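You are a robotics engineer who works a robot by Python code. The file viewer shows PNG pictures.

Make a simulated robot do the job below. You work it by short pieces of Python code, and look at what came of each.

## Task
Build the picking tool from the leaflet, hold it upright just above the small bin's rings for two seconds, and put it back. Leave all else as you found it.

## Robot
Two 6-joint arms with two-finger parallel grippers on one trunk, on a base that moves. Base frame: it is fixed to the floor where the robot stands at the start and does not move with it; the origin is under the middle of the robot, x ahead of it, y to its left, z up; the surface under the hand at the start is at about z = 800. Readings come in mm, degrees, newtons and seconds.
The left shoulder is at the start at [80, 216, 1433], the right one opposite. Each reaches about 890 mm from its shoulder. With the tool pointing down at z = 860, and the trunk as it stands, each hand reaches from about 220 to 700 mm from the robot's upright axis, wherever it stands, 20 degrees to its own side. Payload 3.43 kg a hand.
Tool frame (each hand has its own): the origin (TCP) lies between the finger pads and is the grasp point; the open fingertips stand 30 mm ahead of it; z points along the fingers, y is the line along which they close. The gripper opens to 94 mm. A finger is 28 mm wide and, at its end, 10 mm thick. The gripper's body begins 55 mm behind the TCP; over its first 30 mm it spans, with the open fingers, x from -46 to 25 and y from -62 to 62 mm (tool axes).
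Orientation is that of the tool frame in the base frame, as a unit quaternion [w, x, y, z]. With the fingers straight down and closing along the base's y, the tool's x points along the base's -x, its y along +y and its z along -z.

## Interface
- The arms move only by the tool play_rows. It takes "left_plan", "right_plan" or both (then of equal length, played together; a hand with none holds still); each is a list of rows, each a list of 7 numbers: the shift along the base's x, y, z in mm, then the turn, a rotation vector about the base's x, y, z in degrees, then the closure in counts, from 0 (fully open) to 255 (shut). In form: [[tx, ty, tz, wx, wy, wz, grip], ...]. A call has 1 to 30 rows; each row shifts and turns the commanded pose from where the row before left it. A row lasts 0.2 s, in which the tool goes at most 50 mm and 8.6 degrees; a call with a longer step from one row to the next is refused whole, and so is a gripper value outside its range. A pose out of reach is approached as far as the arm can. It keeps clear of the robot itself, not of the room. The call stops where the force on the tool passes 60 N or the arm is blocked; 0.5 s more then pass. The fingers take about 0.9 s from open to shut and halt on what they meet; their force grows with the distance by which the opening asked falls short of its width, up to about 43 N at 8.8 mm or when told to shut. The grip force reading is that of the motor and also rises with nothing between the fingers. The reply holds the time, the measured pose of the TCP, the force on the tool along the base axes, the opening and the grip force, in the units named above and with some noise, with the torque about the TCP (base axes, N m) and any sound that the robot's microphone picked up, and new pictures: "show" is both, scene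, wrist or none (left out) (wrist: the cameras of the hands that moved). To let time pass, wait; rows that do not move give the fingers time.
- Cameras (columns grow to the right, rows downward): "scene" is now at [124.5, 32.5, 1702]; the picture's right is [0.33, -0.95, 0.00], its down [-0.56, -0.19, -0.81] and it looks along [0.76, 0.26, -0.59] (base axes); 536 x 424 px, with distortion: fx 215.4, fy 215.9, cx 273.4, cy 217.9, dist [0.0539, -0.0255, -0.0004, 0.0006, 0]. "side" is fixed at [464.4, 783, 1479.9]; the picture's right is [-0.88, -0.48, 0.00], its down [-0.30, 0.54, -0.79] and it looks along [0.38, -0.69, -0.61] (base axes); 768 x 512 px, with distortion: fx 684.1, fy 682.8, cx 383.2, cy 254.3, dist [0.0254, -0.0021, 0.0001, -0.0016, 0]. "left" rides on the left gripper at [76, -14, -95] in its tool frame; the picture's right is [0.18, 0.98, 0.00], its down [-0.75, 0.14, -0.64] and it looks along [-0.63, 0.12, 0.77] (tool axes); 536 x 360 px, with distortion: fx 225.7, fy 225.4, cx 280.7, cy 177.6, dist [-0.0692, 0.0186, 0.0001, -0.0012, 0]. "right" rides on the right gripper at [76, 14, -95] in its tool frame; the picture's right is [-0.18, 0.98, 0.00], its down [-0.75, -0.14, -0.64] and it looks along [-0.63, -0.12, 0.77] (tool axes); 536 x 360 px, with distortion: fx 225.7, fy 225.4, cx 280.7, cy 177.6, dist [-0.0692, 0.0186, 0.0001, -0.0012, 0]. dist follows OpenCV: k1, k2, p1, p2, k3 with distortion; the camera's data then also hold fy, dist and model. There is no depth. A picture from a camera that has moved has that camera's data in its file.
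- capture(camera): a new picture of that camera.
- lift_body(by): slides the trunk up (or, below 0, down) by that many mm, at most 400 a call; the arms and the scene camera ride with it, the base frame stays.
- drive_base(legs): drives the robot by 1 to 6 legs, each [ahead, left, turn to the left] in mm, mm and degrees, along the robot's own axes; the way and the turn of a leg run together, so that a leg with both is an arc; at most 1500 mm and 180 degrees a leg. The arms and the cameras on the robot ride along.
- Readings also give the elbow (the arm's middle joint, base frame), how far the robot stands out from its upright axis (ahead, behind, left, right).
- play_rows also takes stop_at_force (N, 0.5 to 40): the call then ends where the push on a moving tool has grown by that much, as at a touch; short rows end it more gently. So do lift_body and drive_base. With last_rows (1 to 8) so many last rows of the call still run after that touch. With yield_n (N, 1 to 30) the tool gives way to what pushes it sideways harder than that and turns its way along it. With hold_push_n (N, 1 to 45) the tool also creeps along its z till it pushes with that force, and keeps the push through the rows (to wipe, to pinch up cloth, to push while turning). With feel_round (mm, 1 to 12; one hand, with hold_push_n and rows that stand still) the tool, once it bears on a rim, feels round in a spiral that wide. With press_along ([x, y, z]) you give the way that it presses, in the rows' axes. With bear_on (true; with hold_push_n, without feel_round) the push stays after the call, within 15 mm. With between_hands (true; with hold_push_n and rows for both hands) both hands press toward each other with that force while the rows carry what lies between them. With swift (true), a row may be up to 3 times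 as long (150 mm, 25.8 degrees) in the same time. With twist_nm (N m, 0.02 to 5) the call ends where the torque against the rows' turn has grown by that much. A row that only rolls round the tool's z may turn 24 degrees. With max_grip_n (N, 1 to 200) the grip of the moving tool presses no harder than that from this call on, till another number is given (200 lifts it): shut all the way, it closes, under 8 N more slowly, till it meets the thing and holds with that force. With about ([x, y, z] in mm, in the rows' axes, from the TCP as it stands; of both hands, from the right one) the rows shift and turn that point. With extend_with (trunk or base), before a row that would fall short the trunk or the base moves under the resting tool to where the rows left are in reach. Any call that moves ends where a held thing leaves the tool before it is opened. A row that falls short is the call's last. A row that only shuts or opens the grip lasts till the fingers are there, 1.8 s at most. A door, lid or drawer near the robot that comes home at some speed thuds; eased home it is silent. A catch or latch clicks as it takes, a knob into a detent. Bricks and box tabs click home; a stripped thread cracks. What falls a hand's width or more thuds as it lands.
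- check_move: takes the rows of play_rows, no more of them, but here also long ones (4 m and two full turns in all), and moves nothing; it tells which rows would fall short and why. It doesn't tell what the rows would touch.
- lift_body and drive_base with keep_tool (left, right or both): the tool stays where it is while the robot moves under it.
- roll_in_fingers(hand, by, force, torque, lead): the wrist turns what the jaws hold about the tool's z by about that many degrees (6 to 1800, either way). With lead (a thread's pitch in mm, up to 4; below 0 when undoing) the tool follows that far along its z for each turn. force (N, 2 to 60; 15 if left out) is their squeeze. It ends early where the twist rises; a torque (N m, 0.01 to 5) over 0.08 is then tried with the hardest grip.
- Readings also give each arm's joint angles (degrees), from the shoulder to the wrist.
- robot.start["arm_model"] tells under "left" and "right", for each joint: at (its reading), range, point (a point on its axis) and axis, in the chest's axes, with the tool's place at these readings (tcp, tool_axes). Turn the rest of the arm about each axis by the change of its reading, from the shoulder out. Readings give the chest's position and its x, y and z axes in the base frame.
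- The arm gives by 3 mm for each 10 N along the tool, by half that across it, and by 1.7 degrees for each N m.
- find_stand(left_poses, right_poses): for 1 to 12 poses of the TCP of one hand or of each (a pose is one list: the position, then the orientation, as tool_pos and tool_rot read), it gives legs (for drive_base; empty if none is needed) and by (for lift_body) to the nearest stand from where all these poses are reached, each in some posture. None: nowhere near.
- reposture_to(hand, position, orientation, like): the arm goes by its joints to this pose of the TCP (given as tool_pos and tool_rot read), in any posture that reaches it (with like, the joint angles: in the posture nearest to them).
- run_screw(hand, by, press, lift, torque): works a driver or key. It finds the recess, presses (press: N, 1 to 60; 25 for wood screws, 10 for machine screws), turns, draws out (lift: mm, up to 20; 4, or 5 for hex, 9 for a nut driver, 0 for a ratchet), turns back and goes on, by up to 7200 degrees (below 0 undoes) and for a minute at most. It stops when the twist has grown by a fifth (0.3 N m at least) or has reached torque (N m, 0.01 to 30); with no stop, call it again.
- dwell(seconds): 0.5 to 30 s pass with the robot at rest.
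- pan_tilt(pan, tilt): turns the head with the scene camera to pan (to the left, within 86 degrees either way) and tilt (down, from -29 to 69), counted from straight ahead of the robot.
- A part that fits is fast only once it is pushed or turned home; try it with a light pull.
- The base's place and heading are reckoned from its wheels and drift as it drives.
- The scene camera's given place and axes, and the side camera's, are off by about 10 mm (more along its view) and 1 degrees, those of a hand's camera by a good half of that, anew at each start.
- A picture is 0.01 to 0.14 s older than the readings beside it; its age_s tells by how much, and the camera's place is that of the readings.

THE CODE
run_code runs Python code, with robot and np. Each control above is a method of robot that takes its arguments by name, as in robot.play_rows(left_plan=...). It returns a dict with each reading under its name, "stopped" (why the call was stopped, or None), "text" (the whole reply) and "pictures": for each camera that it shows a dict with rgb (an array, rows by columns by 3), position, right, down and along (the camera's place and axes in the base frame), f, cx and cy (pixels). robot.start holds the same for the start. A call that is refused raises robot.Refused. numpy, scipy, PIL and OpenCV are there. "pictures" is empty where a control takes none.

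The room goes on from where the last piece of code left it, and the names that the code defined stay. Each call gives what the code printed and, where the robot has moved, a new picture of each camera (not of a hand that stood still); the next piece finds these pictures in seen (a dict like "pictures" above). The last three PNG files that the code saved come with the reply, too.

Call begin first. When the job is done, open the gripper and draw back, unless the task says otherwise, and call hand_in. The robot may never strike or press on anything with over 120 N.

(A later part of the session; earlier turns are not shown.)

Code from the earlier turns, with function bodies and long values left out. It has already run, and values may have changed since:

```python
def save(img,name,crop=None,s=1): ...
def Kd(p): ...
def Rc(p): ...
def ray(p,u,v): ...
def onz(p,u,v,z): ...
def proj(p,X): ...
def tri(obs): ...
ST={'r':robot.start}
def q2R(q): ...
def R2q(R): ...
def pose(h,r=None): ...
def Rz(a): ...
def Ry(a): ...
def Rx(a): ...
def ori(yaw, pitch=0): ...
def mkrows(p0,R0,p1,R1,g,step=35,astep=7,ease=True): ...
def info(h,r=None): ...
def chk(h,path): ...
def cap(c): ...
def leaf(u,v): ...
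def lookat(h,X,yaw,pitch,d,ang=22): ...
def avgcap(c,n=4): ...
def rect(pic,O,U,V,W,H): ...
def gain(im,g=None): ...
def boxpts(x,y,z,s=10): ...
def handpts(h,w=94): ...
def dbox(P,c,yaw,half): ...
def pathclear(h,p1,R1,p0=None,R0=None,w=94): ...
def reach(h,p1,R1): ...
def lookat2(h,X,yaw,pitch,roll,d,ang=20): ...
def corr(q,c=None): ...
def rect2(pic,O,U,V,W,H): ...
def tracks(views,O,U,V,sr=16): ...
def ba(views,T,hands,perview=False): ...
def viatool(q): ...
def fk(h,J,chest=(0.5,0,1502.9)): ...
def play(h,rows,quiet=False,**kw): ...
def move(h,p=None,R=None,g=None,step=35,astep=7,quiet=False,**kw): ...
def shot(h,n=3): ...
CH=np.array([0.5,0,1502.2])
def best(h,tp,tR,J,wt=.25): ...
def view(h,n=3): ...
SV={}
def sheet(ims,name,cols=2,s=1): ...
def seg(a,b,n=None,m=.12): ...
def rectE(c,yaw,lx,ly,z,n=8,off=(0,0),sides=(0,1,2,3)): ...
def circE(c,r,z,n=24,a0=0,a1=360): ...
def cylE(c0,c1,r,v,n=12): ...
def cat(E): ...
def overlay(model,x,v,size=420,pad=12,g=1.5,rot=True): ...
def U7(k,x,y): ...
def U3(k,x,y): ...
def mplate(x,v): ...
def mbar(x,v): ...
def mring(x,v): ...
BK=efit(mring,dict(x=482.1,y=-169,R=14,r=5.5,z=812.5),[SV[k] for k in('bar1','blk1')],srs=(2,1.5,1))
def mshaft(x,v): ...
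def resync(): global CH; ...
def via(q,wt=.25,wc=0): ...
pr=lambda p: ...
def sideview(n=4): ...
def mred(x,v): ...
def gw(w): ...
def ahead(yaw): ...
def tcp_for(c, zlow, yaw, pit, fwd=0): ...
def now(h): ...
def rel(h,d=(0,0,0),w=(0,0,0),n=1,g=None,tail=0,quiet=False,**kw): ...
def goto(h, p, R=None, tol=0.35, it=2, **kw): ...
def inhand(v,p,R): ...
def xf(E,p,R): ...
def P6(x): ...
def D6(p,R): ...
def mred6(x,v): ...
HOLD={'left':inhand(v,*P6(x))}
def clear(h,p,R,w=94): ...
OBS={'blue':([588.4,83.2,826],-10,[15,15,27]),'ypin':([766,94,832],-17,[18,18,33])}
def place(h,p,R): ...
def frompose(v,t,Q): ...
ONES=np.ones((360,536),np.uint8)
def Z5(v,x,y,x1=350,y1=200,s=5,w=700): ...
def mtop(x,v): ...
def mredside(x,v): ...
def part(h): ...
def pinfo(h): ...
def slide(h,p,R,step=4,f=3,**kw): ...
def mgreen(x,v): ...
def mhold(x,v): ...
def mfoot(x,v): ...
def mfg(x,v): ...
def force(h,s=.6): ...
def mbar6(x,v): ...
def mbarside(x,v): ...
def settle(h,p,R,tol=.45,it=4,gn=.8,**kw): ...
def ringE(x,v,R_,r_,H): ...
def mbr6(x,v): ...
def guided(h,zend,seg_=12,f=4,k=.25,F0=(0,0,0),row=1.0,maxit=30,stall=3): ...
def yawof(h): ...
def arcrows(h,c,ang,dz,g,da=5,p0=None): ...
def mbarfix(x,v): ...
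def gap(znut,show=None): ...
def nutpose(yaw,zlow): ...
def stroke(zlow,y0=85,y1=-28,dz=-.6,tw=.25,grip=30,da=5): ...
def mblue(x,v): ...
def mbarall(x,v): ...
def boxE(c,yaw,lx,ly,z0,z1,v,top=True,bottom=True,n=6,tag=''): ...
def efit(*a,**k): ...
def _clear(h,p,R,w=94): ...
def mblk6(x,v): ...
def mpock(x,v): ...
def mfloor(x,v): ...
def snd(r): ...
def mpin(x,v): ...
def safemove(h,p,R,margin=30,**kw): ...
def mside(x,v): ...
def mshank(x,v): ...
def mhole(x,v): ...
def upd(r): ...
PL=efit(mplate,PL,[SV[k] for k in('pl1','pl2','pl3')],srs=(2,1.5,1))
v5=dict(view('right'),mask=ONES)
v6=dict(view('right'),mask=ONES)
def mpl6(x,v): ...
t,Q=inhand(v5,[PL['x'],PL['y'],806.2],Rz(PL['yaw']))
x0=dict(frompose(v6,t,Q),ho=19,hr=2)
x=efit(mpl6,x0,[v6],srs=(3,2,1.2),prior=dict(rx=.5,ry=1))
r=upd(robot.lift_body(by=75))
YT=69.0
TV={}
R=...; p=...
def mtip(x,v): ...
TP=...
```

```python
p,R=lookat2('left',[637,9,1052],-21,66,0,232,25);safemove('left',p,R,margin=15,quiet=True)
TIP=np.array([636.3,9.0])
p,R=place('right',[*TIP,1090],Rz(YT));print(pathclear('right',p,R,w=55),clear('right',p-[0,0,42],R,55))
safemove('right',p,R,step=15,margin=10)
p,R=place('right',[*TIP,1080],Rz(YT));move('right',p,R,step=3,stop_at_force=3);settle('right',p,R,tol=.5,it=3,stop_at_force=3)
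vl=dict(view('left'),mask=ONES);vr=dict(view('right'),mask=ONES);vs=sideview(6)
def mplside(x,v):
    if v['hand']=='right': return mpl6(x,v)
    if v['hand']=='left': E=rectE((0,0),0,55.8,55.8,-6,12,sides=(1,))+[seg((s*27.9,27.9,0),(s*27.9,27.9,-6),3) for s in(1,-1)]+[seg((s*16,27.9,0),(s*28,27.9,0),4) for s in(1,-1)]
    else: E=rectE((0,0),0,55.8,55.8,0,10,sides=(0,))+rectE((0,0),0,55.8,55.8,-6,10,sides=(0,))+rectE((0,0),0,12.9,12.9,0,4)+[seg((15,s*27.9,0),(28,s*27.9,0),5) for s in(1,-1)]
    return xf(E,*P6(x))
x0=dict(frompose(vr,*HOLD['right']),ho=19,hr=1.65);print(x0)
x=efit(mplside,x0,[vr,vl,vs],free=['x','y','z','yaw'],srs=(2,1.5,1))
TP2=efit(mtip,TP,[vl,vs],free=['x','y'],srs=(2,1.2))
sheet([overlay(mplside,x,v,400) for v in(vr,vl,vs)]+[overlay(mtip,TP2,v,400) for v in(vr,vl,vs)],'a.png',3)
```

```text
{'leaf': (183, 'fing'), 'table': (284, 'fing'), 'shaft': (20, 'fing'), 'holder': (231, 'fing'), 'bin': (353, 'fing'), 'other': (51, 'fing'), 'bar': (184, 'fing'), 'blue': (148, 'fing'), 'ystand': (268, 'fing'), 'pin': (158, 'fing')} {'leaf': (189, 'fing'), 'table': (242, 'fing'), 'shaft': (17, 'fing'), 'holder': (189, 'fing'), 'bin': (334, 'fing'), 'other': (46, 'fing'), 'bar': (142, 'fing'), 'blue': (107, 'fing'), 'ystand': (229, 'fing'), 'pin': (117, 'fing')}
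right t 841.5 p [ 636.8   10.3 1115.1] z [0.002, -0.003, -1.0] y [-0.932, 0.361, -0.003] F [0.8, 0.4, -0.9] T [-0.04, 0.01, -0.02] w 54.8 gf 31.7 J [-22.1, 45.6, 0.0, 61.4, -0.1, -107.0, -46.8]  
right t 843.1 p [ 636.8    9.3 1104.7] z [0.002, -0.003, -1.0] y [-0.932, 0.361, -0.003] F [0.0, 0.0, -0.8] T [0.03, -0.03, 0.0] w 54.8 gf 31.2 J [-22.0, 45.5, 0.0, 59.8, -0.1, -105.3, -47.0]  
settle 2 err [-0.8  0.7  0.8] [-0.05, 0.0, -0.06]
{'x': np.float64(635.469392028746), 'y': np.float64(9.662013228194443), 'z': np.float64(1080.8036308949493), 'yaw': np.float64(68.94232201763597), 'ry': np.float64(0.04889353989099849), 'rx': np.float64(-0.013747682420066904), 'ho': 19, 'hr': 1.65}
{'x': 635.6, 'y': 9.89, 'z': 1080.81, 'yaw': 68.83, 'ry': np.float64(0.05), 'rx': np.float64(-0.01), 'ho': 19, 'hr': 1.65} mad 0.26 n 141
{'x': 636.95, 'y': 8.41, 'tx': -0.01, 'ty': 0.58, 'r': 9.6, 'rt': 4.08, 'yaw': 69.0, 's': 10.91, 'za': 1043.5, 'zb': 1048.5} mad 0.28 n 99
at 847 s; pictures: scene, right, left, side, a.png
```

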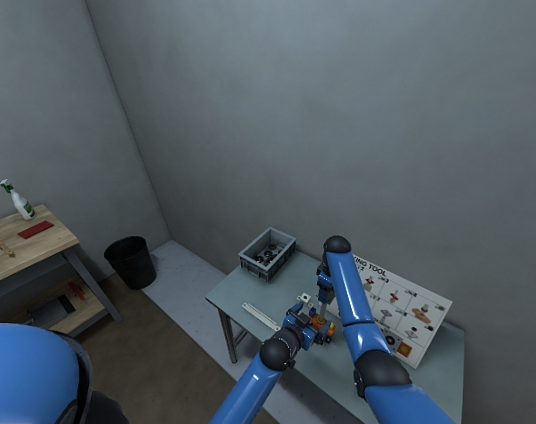

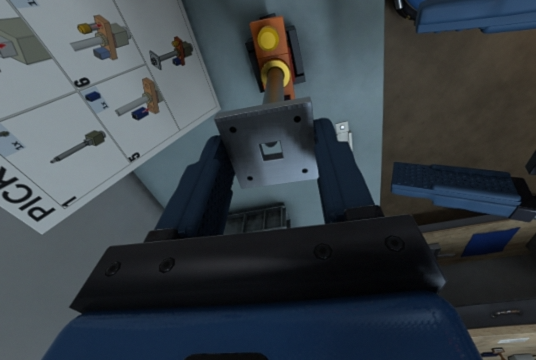

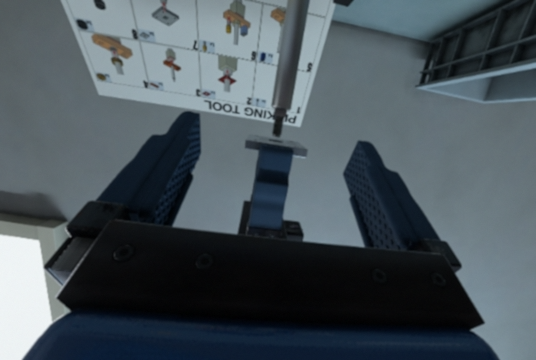

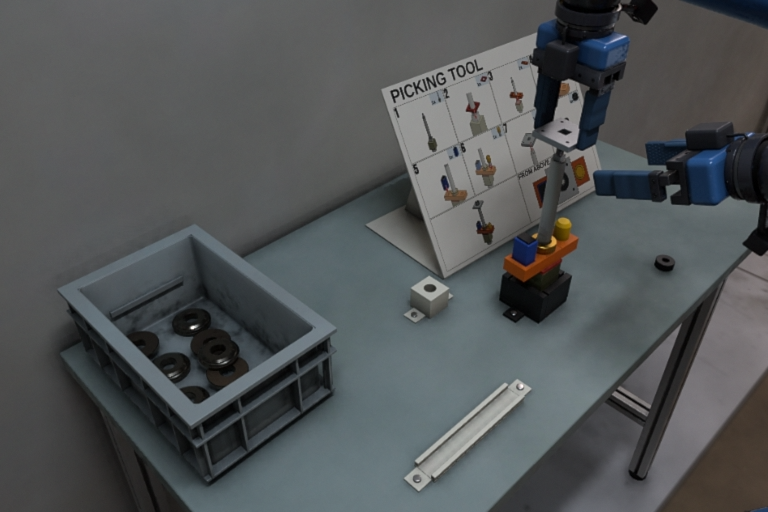

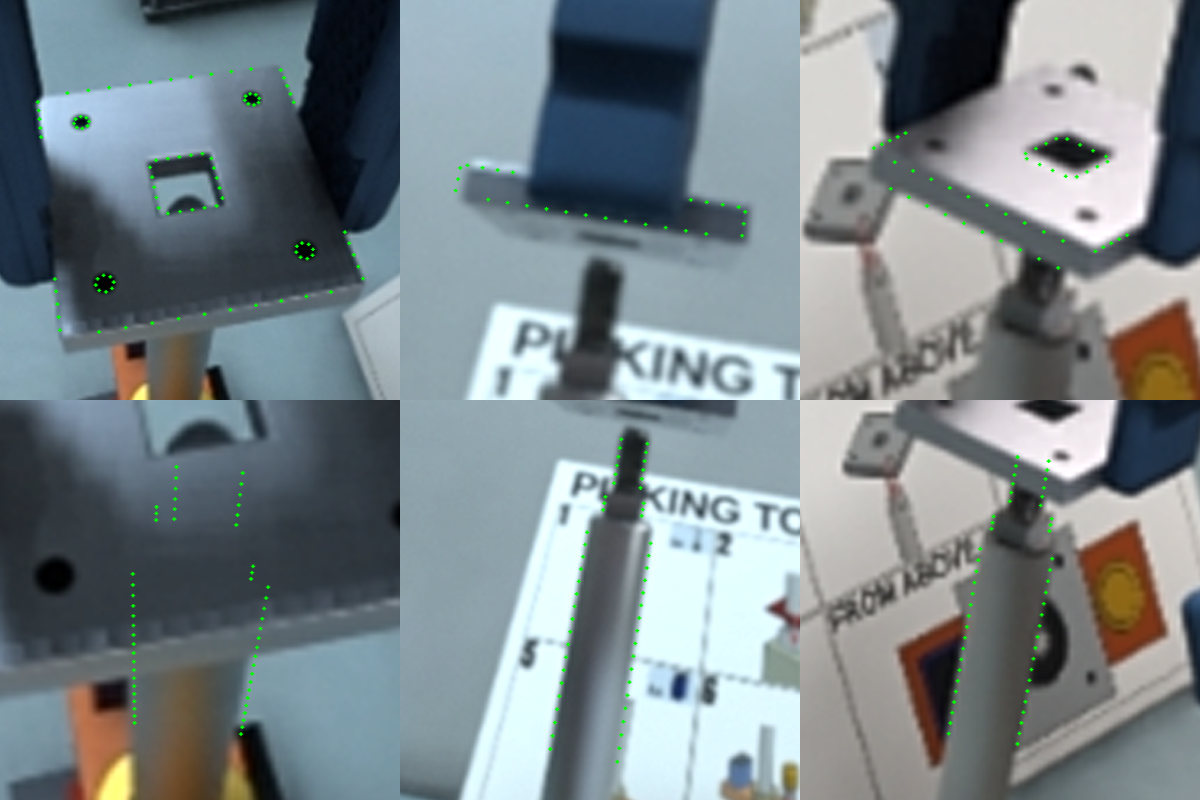

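```python
F0=force('right');print(F0)
rel('right',(0.5,-0.5,-2),n=2,tail=1,stop_at_force=3);pinfo('right')
print(guided('right',1058,seg_=8,row=.8,F0=F0,f=3,stall=2))
vl=dict(view('left'),mask=ONES);vr=dict(view('right',5),mask=ONES)
x0=dict(frompose(vr,*HOLD['right']),ho=19,hr=1.65)
x=efit(mplside,x0,[vr,vl],free=['x','y','z'],srs=(2,1.5,1))
def mtiptop(y,v): return circE((y['x'],y['y']),y['rt'],y['zt'],12,10,130)+cylE([y['x'],y['y'],1060],[y['x'],y['y'],1066],y['r'],v,5)
y0=dict(x=x['x'],y=x['y'],rt=3.6,r=4.6,zt=1069.5)
TP2=efit(mtip,TP,[vl],free=['x','y'],srs=(2,1.2),prior=dict(x=1,y=1))
sheet([overlay(mtiptop,y0,vr,600,pad=14,g=2),overlay(mplside,x,vl,600),overlay(mtip,TP2,vl,600)],'a.png',3)
```

```text
[-0.2  0.3 -0.8]
right t 847.9 p [ 637.5    8.2 1102.7] z [0.002, -0.003, -1.0] y [-0.932, 0.361, -0.003] F [0.7, 0.0, -0.5] T [0.04, 0.0, -0.03] w 54.8 gf 31.1 J [-22.0, 45.2, 0.0, 59.8, -0.1, -105.0, -47.0]  
   part [ 636.6    8.6 1078.5] [68.94, 0.05, -0.01]
[ 636.8    9.2 1070.9] F [ 0.4 -0.   0.3] T [0.03, -0.02, -0.02]  []
[ 636.6    9.9 1062.5] F [ 0.  -0.3  0.3] T [-0.01, -0.01, 0.0]  []
[ 637.1   10.2 1058.4] F [ 0.1 -0.1 -0. ] T [-0.03, 0.04, 0.01]  []
done
{'x': 637.51, 'y': 10.91, 'z': 1057.79, 'yaw': np.float64(68.95), 'ry': np.float64(-0.01), 'rx': np.float64(-0.08), 'ho': 19, 'hr': 1.65} mad 0.24 n 110
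{'x': 641.41, 'y': 7.13, 'tx': -0.01, 'ty': 0.58, 'r': 9.6, 'rt': 4.08, 'yaw': 69.0, 's': 10.91, 'za': 1043.5, 'zb': 1048.5} mad 0.06 n 41
at 857 s; pictures: scene, right, side, a.png
```

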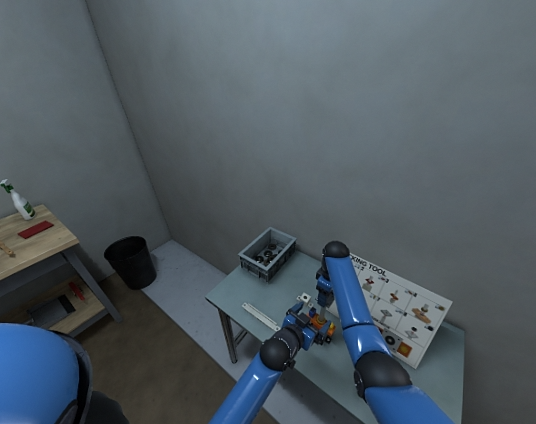

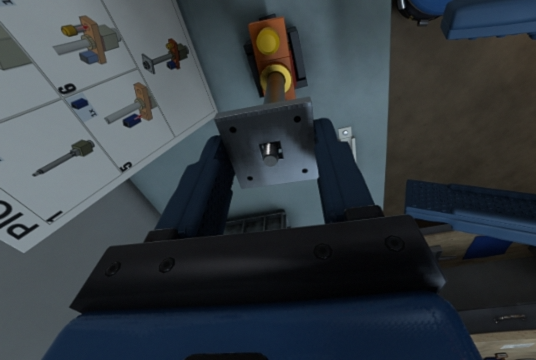

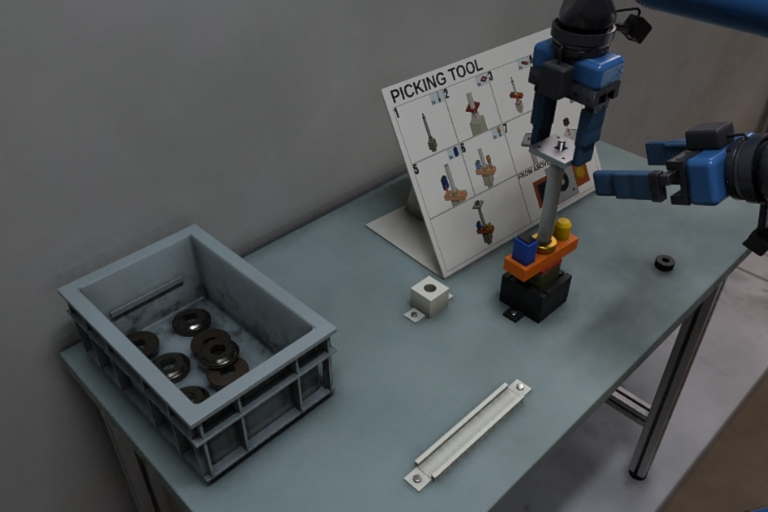

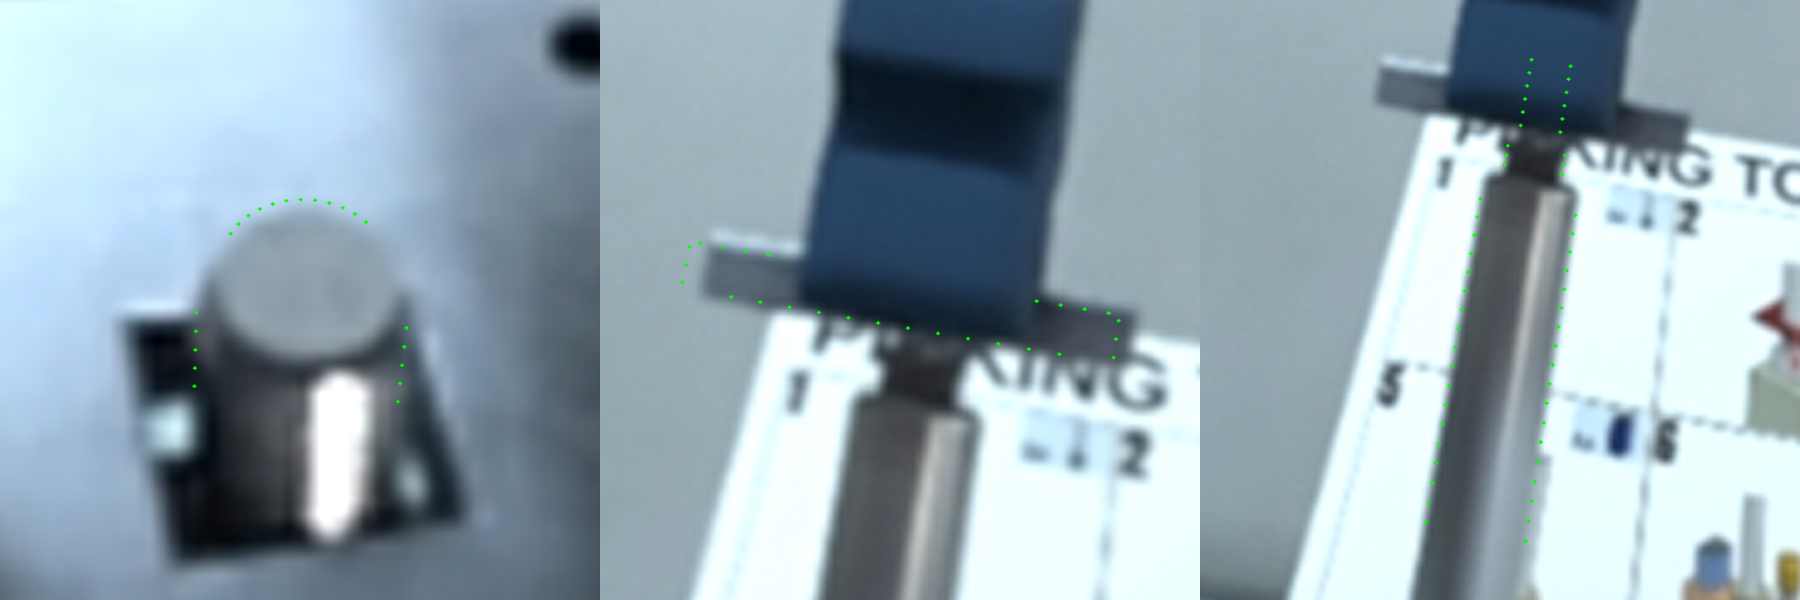

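```python
u_=ahead(YT)
def along_only(model,base):
    def m(y,v):
        z=dict(base);z['x']=base['x']+y['s']*u_[0];z['y']=base['y']+y['s']*u_[1];z['z']=base.get('z',0)+y.get('dz',0);return model(z,v)
    return m
x0=dict(frompose(vr,*HOLD['right']),ho=19,hr=1.65)
a=efit(along_only(mplside,x0),dict(s=-1,dz=0),[vl],srs=(2.5,1.5,1))
b=efit(along_only(mtip,dict(TP,x=x0['x'],y=x0['y'])),dict(s=-1),[vl],srs=(2.5,1.5,1))
print('move along',b['s']-a['s'])
sheet([overlay(along_only(mplside,x0),a,vl,600),overlay(along_only(mtip,dict(TP,x=x0['x'],y=x0['y'])),b,vl,600)],'a.png',2)
```

```text
{'s': -1.45, 'dz': -0.78} mad 0.32 n 28
{'s': -1.76} mad 0.27 n 39
move along -0.30217116939963207
at 857 s; pictures: a.png
```

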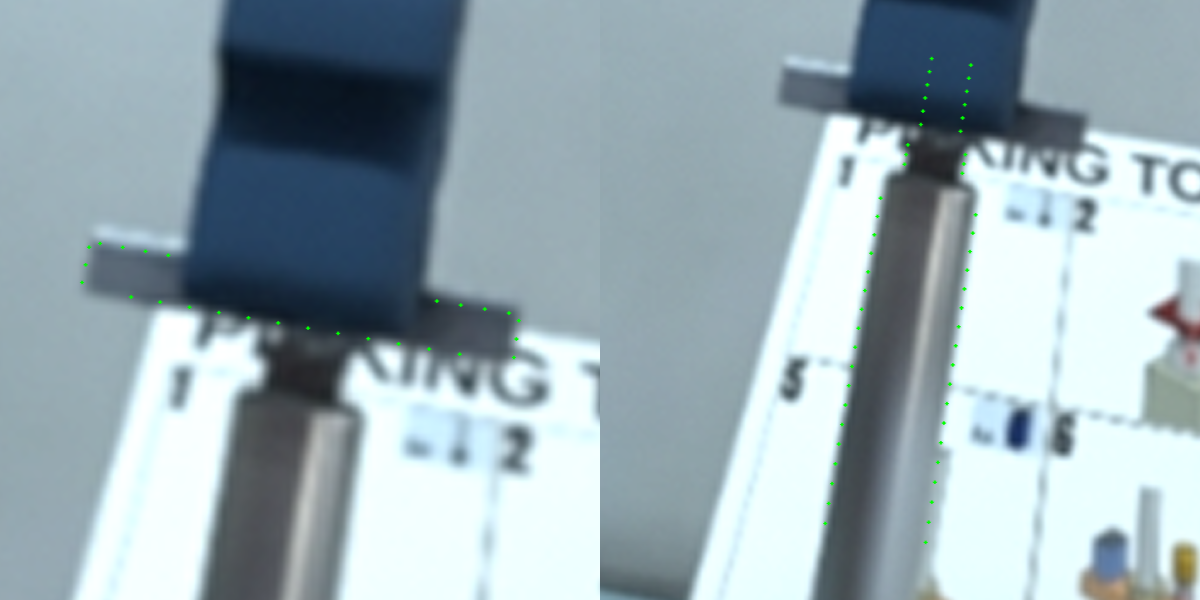

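```python
rel('right',np.r_[-.3*u_[:2],-.5],n=1,tail=1,quiet=True)
print(guided('right',1045,seg_=5,row=.5,F0=F0,f=3.5,stall=2))
vl=dict(view('left'),mask=ONES);vr=dict(view('right',5),mask=ONES)
sheet([gain(vl['rgb'][80:170,230:320][::-1,::-1],1.5),gain(vr['rgb'][105:195,225:315][::-1,::-1],2)],'a.png',2,8)
```

```text
(cmd resync)
[ 635.2    9.4 1056.3] F [ 0.6 -0.4  2.1] T [-0.01, -0.01, -0.01] stop []
(cmd resync)
[ 635.5    9.5 1056.5] F [-0.2 -0.2  2. ] T [-0.03, 0.02, -0.02] stop []
(cmd resync)
[ 636.3    8.8 1056.2] F [ 0.5 -0.4  1. ] T [0.0, -0.02, 0.05] stop []
stall
at 865 s; pictures: scene, side, a.png
```

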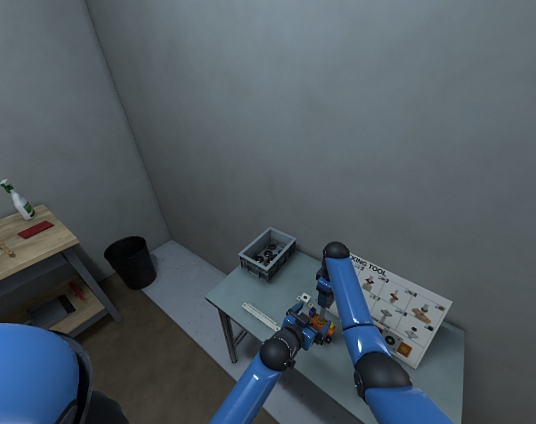

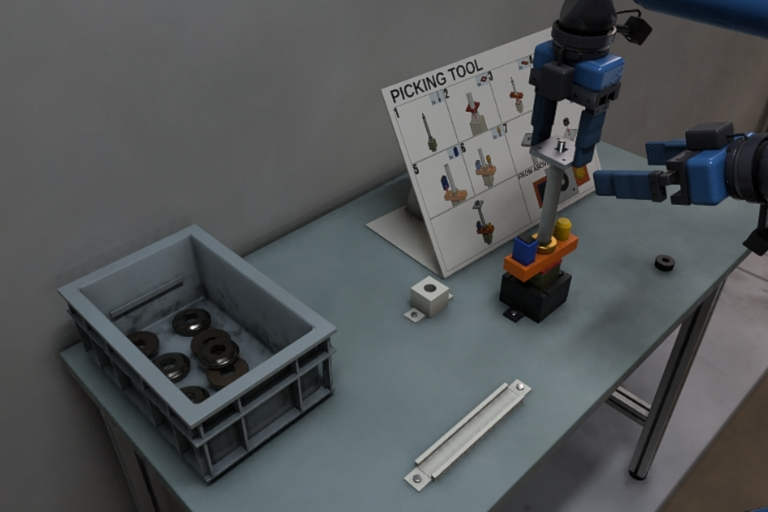

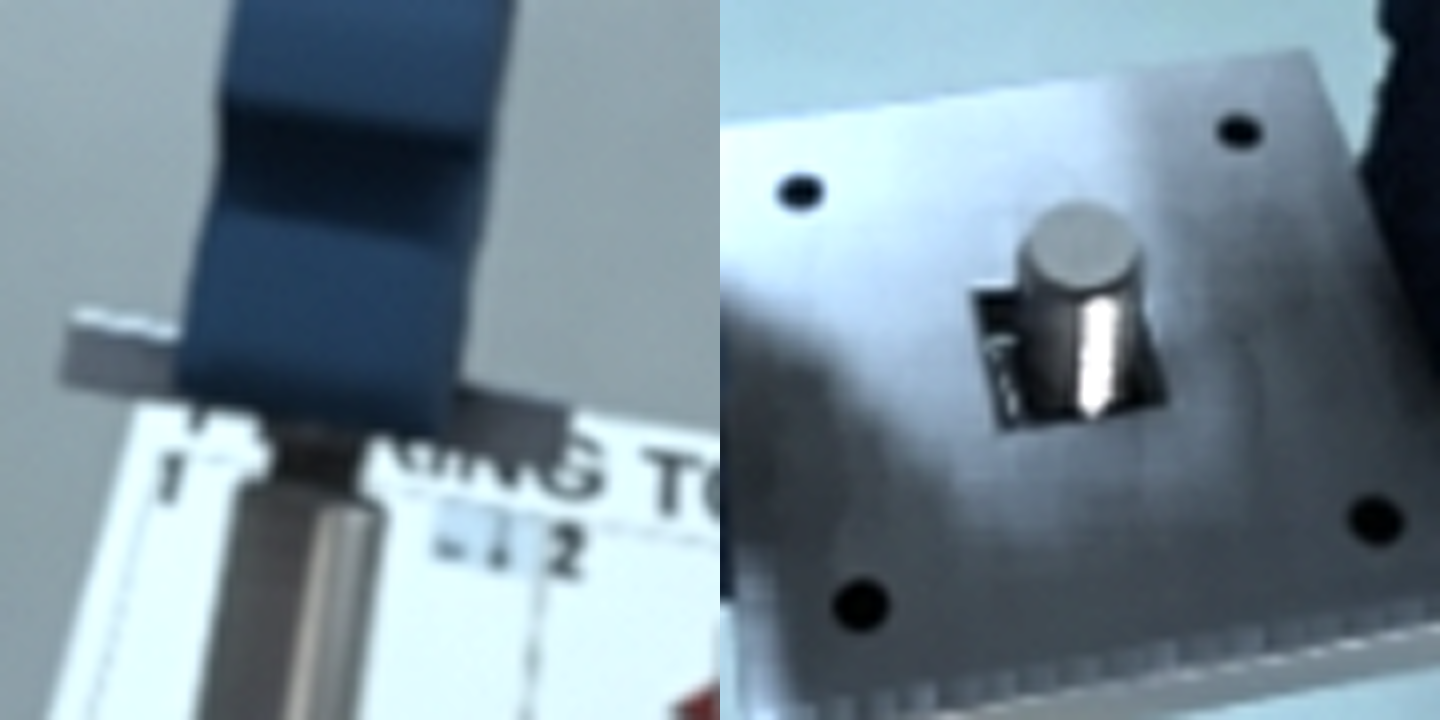

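```python
v_=ahead(YT+90)
def offs(show='a.png'):
    vl=dict(view('left'),mask=ONES);vr=dict(view('right',4),mask=ONES)
    x0=dict(frompose(vr,*HOLD['right']),ho=19,hr=1.65)
    x=efit(mpl6,x0,[vr],free=['x','y','z'],srs=(2,1.2),verbose=False)
    a=efit(along_only(mplside,x0),dict(s=-1,dz=0),[vl],srs=(2.5,1.5,1),verbose=False)
    b=efit(along_only(mtip,dict(TP,x=x0['x'],y=x0['y'])),dict(s=a['s']),[vl],srs=(2.5,1.5,1),verbose=False)
    al=b['s']-a['s']
    mt=lambda y,v:circE(np.array([x['x'],x['y']])+u_[:2]*al+v_[:2]*y['l'],y['rt'],y['zt'],24)
    y=efit(mt,dict(l=0,rt=3.7,zt=1069.5+x['z']-x0['z']),[vr],srs=(3,2,1.2),verbose=False)
    print('along',round(al,2),'left',round(y['l'],2),'rt',round(y['rt'],2),'tip above plate top',round(y['zt']-x['z'],2),'plate z',round(x0['z'],1))
    sheet([overlay(mt,y,vr,500,pad=20,g=2),overlay(along_only(mplside,x0),a,vl,500)],show,2)
    return u_*al+v_*y['l']
rel('right',(0,0,2),n=2,tail=2);pinfo('right')
d=offs()
```

```text
right t 866.2 p [ 637.1    8.7 1083.5] z [0.003, -0.001, -1.0] y [-0.932, 0.361, -0.003] F [0.2, -0.2, 0.0] T [0.0, 0.0, -0.01] w 54.8 gf 31.1 J [-22.0, 44.8, 0.0, 57.1, -0.1, -101.8, -46.9]  
   part [ 637.1    8.9 1059.2] [68.86, -0.03, -0.07]
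along 0.33 left -0.1 rt 3.89 tip above plate top 10.35 plate z 1059.2
at 867 s; pictures: scene, side, a.png
```

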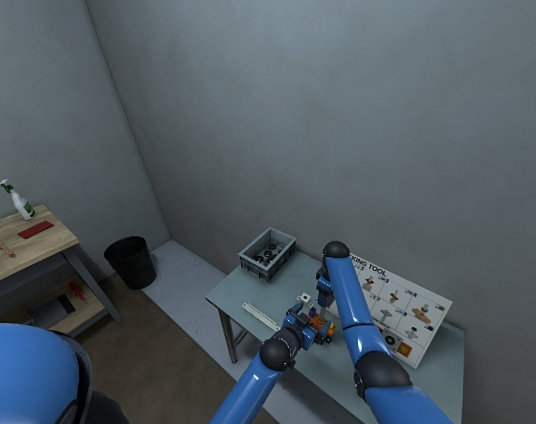

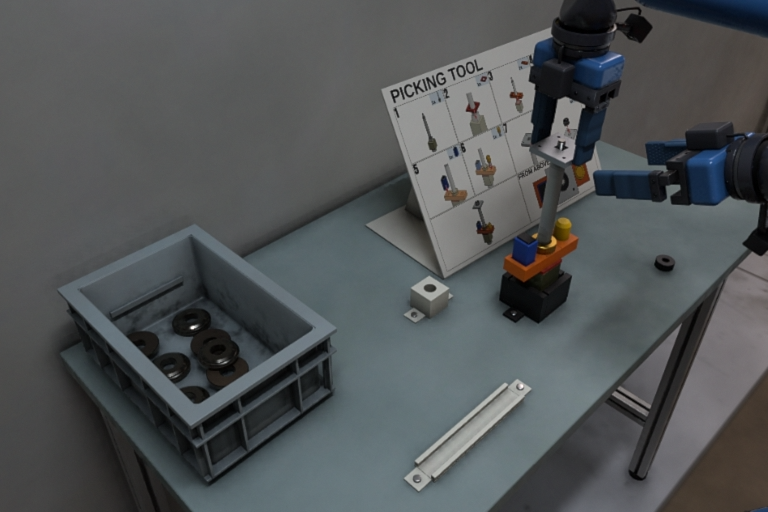

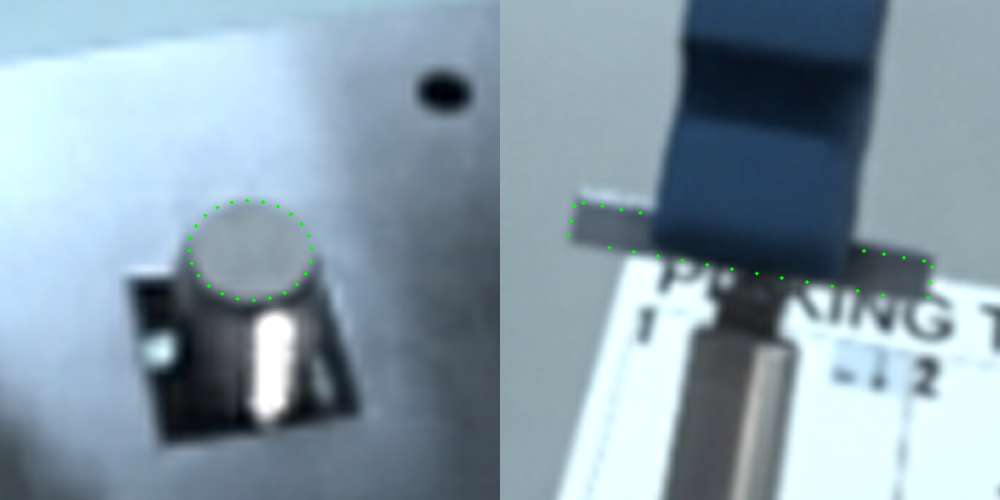

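```python
for i in range(8):
    rel('right',np.r_[np.clip(d[:2]*.7,-.6,.6),-.8],n=2,tail=2,quiet=True);F=force('right',.5)-F0
    print(part('right')[0],F,ST['r']['right_ft_torque'])
    d=offs()
    if F[2]>4.5 or part('right')[0][2]<1053.5: break
```

```text
[ 637.     8.7 1057.1] [ 0.3 -0.3  0.1] [-0.04, 0.02, 0.01]
along 0.48 left -0.21 rt 3.88 tip above plate top 12.22 plate z 1057.1
[ 637.4    8.9 1057.6] [ 0.3 -0.5  0.1] [-0.01, 0.02, 0.04]
along 0.25 left 0.08 rt 3.87 tip above plate top 11.88 plate z 1057.6
[ 637.3   10.2 1056.5] [ 0.1 -0.3  0.6] [-0.01, 0.01, 0.02]
along -0.87 left -0.01 rt 3.85 tip above plate top 13.36 plate z 1056.5
[ 636.6    9.8 1055. ] [ 0.7 -0.4 -0.1] [0.02, -0.02, 0.01]
along -0.31 left 0.03 rt 3.85 tip above plate top 14.79 plate z 1055.0
[ 636.2    9.6 1054.5] [ 0.7 -0.2  0.4] [0.03, 0.02, -0.01]
along -0.2 left 0.01 rt 3.85 tip above plate top 15.16 plate z 1054.5
[ 636.1    8.8 1052.4] [ 0.8 -0.7  0.7] [0.01, -0.06, 0.02]
along -0.2 left 0.1 rt 3.86 tip above plate top 16.52 plate z 1052.4
at 882 s; pictures: scene, right, side, a.png
```

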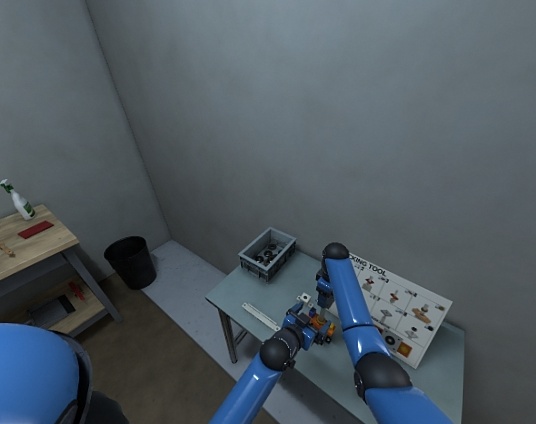

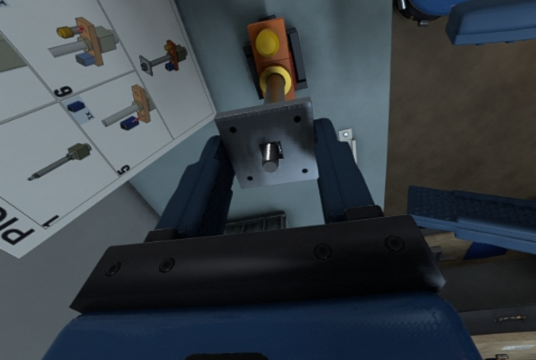

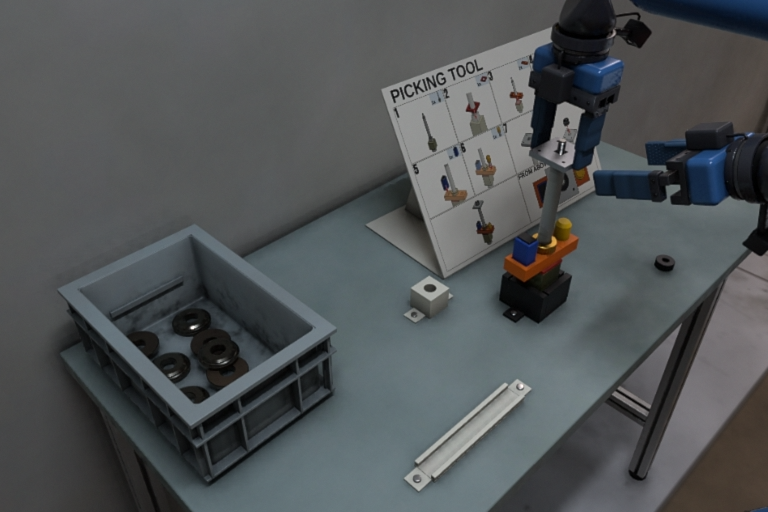

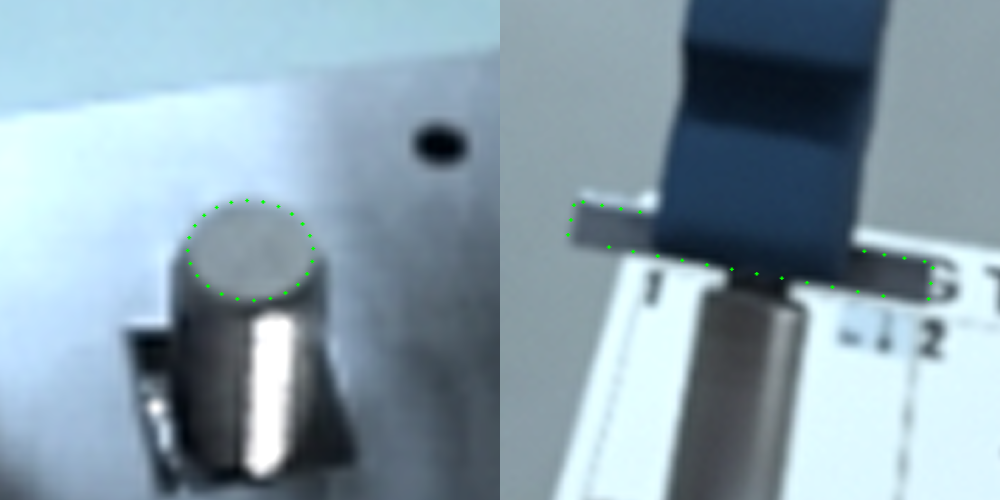

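```python
for i in range(10):
    rel('right',(0,0,-.9),n=2,tail=2,quiet=True);F=force('right',.5)-F0
    print(part('right')[0],F,ST['r']['right_ft_torque'])
    if F[2]>7: break
d=offs()
```

```text
[ 637.4    8.1 1052.3] [0.4 0.5 0.1] [0.03, -0.01, 0.0]
[ 636.5    8.9 1051. ] [-0.  -0.   0.3] [0.01, -0.04, 0.0]
[ 636.3    9.7 1050. ] [ 0.9 -0.1  0.5] [-0.02, -0.02, 0.0]
[ 636.7    9.9 1049.5] [ 1.1 -0.4  1.7] [0.02, -0.03, 0.01]
[ 637.3    9.1 1049.7] [ 0.2 -0.3  3.6] [0.04, 0.04, -0.02]
[ 636.9    8.9 1049.3] [ 0.8 -0.4  5.8] [0.05, 0.02, 0.0]
[ 636.9    9.6 1050. ] [ 0.8 -0.1  7.2] [0.01, -0.01, 0.02]
along -0.29 left 0.12 rt 3.88 tip above plate top 19.47 plate z 1050.0
at 892 s; pictures: scene, right, side, a.png
```

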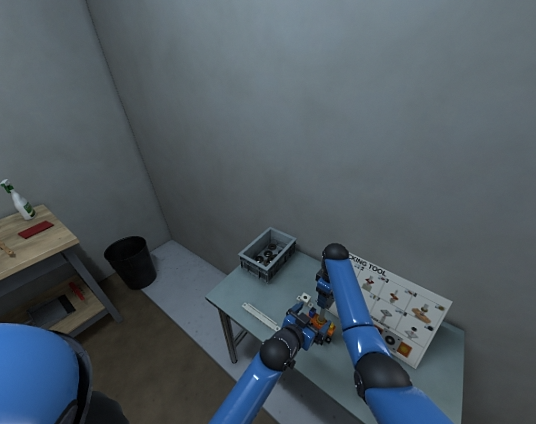

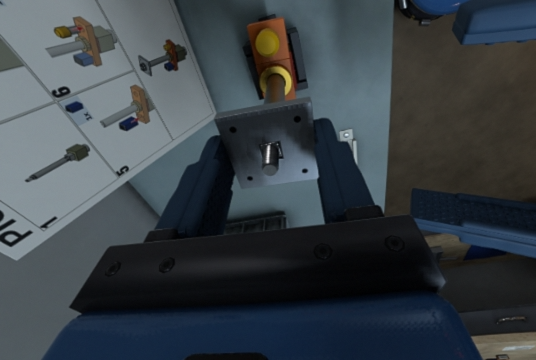

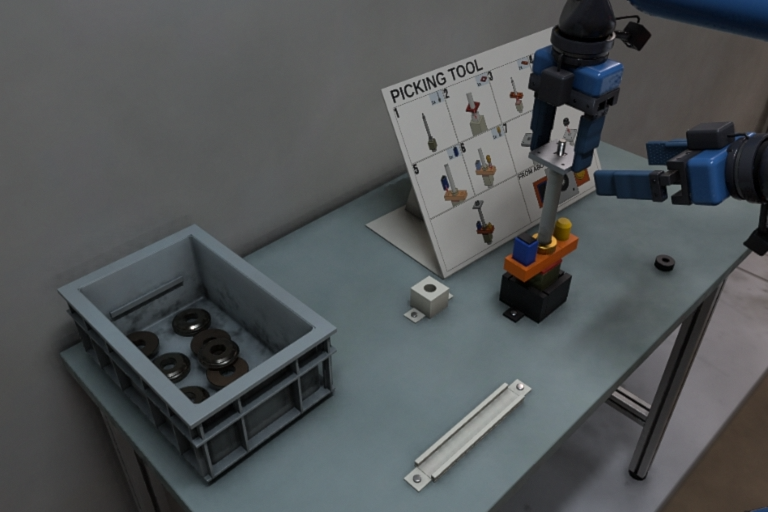

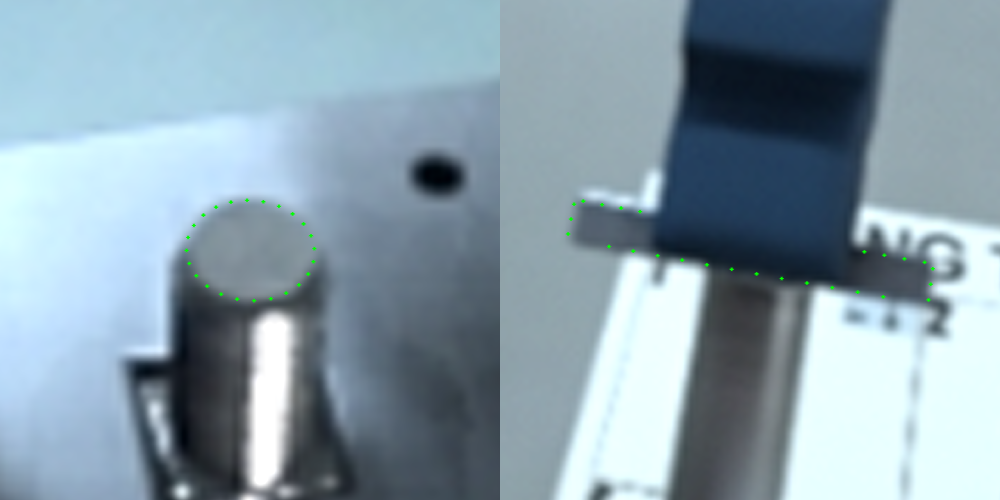

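```python
rel('right',(0,0,2.5),n=3,tail=2,quiet=True);print(force('right'))
rel('right',g=gw(72),quiet=True)
rel('right',(0,0,38),n=6,tail=1,stop_at_force=4)
OBS['plate']=([636.6,9.2,1047],69,[28,28,3])
vr=dict(view('right'),mask=ONES)
print(safemove('right',[630,-110,1100],ori(50,0),margin=12,quiet=True))
print(safemove('right',[590,-190,1000],ori(20,0),margin=20,quiet=True))
print(safemove('right',[BK['x'],BK['y'],865],ori(0,0),margin=20,g=gw(50)))
settle('right',np.array([BK['x'],BK['y'],865]),ori(0,0),tol=.7,it=2)
SV['blk3']=view('right')
BK=efit(mring,BK,[SV[k] for k in('bar1','blk1','blk3')],srs=(2,1.5,1))
sheet([overlay(mring,BK,SV[k],g=2.5) for k in('bar1','blk1','blk3')],'a.png',3)
```

```text
[0.4 0.7 3.3]
right t 897.1 p [ 636.7    8.6 1108.4] z [0.003, -0.001, -1.0] y [-0.936, 0.352, -0.003] F [0.1, -0.4, -0.9] T [-0.01, 0.02, 0.03] w 71.9 gf 0.1 J [-21.9, 45.3, 0.0, 60.9, 0.0, -106.1, -47.4]  
True
True
right t 903.1 p [ 485.3 -169.5  864. ] z [0.01, 0.002, -1.0] y [-0.004, 1.0, 0.002] F [-0.4, -0.7, 0.3] T [0.03, -0.06, 0.03] w 50.2 gf 0.0 J [-6.5, 9.0, 0.0, 75.2, 0.0, -83.7, 6.3]  
True
settle 1 err [-0.5  0.7  0.8] [-0.12, 0.18, -0.12]
{'x': 483.22, 'y': -169.03, 'R': 14.12, 'r': 5.69, 'z': 811.43} mad 0.27 n 125
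at 905 s; pictures: scene, right, side, a.png
```

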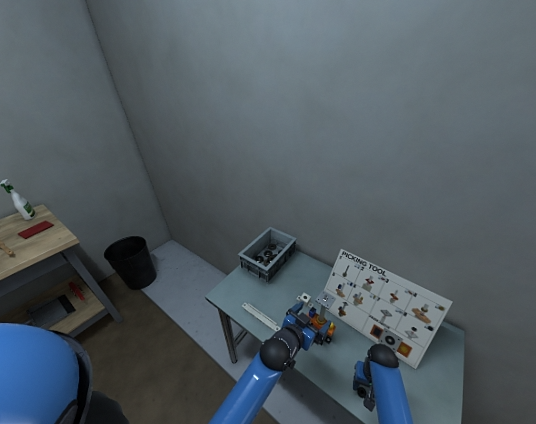

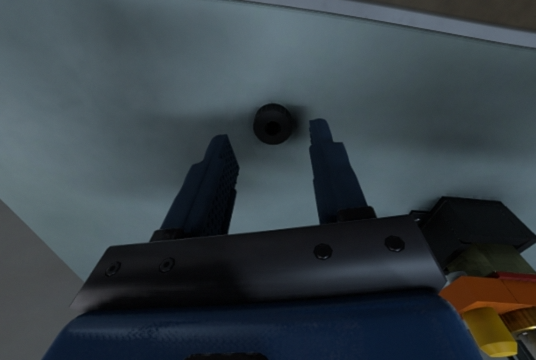

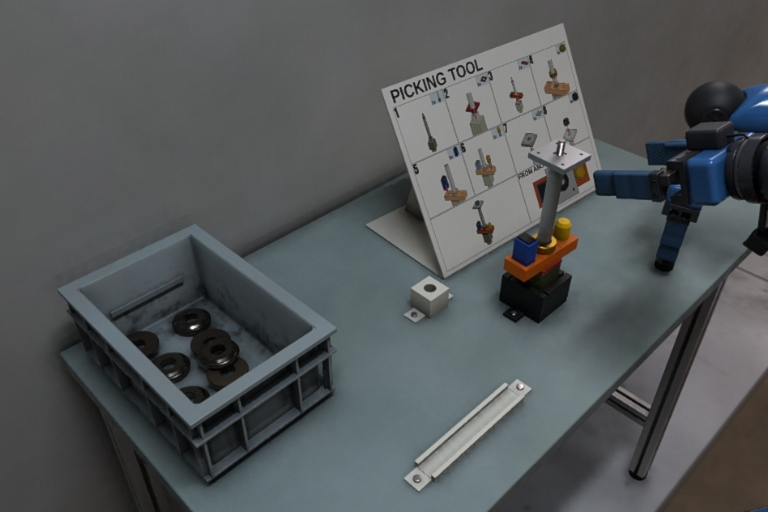

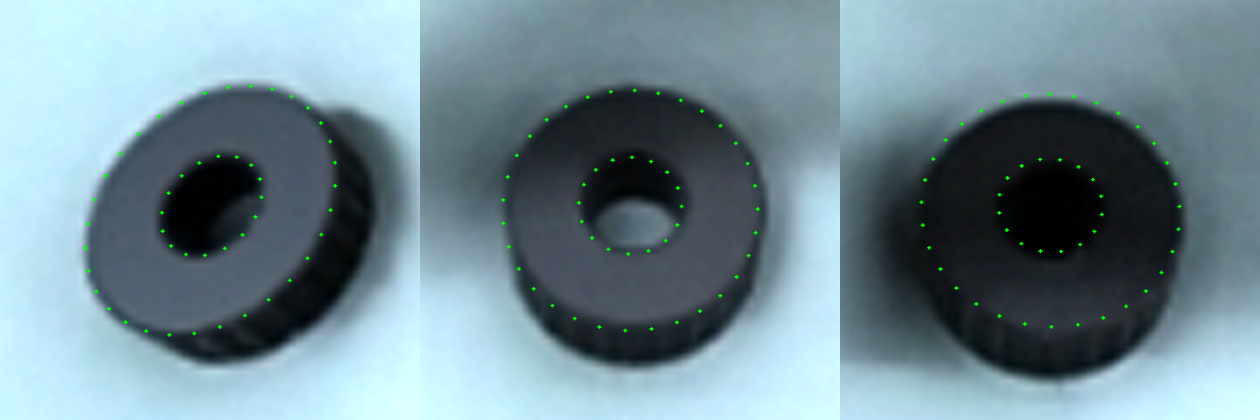

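```python
BK.update(x=482.8,y=-169.4,z=812)
R=ori(0,0);p=np.array([BK['x'],BK['y'],832.8])
move('right',p+[0,0,2],R,step=5,stop_at_force=4);settle('right',p,R,tol=.6,it=3,stop_at_force=4)
v4=dict(view('right'),mask=ONES)
def mbk6(x,v): return ringE(x,v,14.05,5.4,12)
x=efit(mbk6,dict(x=BK['x'],y=BK['y'],z=812,yaw=0),[v4],free=['x','y','z'],srs=(2.5,1.5,1),prior=dict(z=.3));t4=inhand(v4,*P6(x))[0];print(t4)
sheet([overlay(mbk6,x,v4,500,pad=20,g=3)],'a.png',1)
```

```text
right t 907.2 p [ 483.2 -169.3  834.6] z [0.006, 0.0, -1.0] y [-0.008, 1.0, -0.0] F [0.3, -0.8, -0.3] T [0.01, 0.0, 0.02] w 50.2 gf 0.0 J [-6.5, 10.5, 0.0, 67.6, 0.0, -77.8, 6.2]  
settle 2 err [0.2 0.5 1. ] [0.03, -0.3, -0.19]
{'x': 479.85, 'y': -168.59, 'z': 815.49, 'yaw': 0} mad 0.23 n 65
[ 2.9  0.4 17.9]
at 910 s; pictures: scene, right, side, a.png
```

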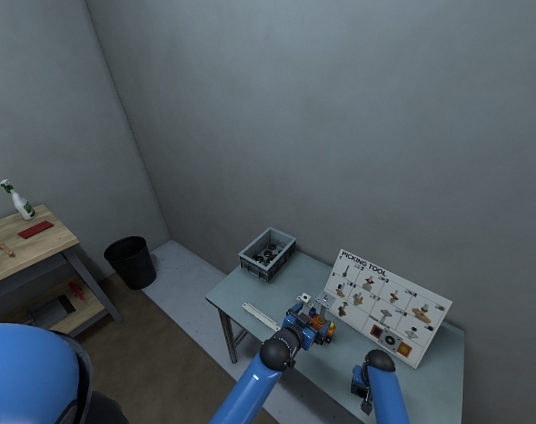

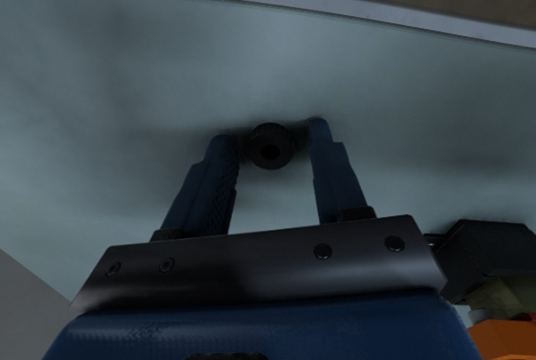

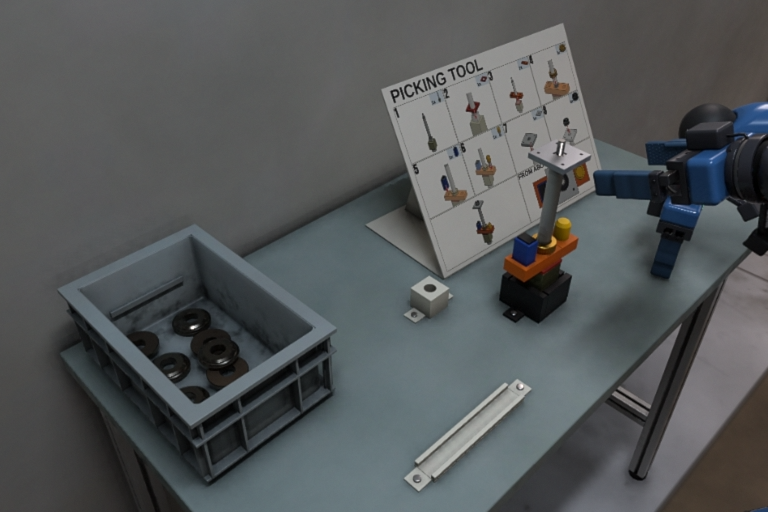

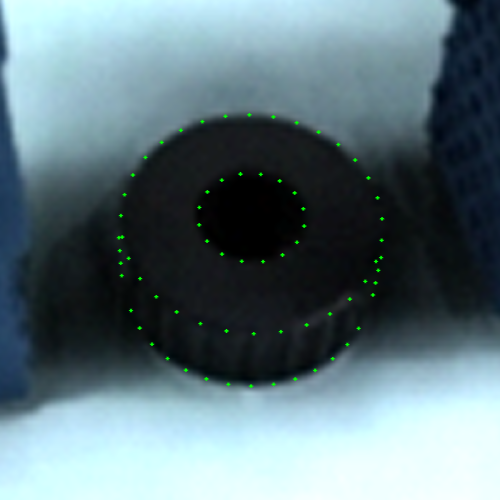

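```python
x=efit(mbk6,dict(x=BK['x'],y=BK['y'],z=812,yaw=0),[v4],free=['x','y'],srs=(2.5,1.5,1));print(inhand(v4,*P6(x))[0])
rel('right',(-.4,0,-.6),g=gw(34),tail=1,quiet=True)
rel('right',g=255,max_grip_n=25);print(force('right'))
v5=dict(view('right'),mask=ONES)
x=efit(mbk6,dict(x=BK['x'],y=BK['y'],z=812,yaw=0),[v5],free=['x','y'],srs=(2.5,1.5,1));t,Q=inhand(v5,*P6(x));print(t);HOLD['right']=(t,Q)
rel('right',(0,0,40),n=6,tail=1)
YN=69
ok=safemove('right',[580,-190,1000],ori(20,0),margin=20,quiet=True) and safemove('right',[635,-110,1118],ori(50,0),margin=20,quiet=True)
TIP=np.array([636.6,9.2])
if ok:
    p,R=place('right',[*TIP,1096],Rz(YN));ok=safemove('right',p,R,step=15,margin=10)
if ok:
    p,R=place('right',[*TIP,1086],Rz(YN));move('right',p,R,step=3,stop_at_force=3);settle('right',p,R,tol=.5,it=3,stop_at_force=3)
vl=dict(view('left'),mask=ONES);vr=dict(view('right',4),mask=ONES);vs=sideview(6)
sheet([gain(vl['rgb'][85:185,230:330][::-1,::-1],1.5),gain(vr['rgb'][95:195,220:320][::-1,::-1],2),gain(vs['rgb'][90:190,510:610],1.5)],'a.png',3,6)
```

```text
{'x': 482.47, 'y': -168.99, 'z': 812, 'yaw': 0} mad 0.2 n 54
[ 0.3 -0.  21.4]
right t 911.8 p [ 481.5 -169.1  832.8] z [0.002, -0.0, -1.0] y [0.002, 1.0, 0.0] F [-0.6, 1.1, 0.0] T [-0.02, 0.02, -0.02] w 28.0 gf 22.8 J [-6.6, 10.3, 0.0, 67.6, 0.0, -77.7, 6.7]  
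[-0.4  0.3  0.4]
{'x': 481.98, 'y': -169.38, 'z': 812, 'yaw': 0} mad 0.27 n 54
[ 0.2 -0.2 20.2]
right t 914.5 p [ 483.5 -170.3  873.1] z [0.002, -0.0, -1.0] y [0.002, 1.0, 0.0] F [0.5, 0.8, 0.0] T [0.03, 0.0, 0.0] w 28.0 gf 22.7 J [-6.4, 8.5, 0.0, 77.5, 0.0, -85.7, 6.5]  
right t 920.3 p [ 638.6    9.6 1113.7] z [-0.001, 0.009, -1.0] y [-0.936, 0.352, 0.004] F [0.3, 0.1, -0.7] T [-0.02, 0.01, 0.01] w 27.8 gf 22.5 J [-21.9, 46.0, 0.0, 60.3, 0.4, -106.2, -47.3]  
right t 921.9 p [ 638.8    9.8 1104.4] z [-0.001, 0.009, -1.0] y [-0.936, 0.352, 0.004] F [-0.2, 0.5, -0.9] T [-0.01, -0.03, 0.06] w 27.8 gf 22.7 J [-21.9, 45.8, 0.0, 59.0, 0.4, -104.6, -47.3]  
settle 2 err [-0.8 -0.  -0.4] [0.26, 0.0, -0.2]
at 925 s; pictures: scene, right, side, a.png
```

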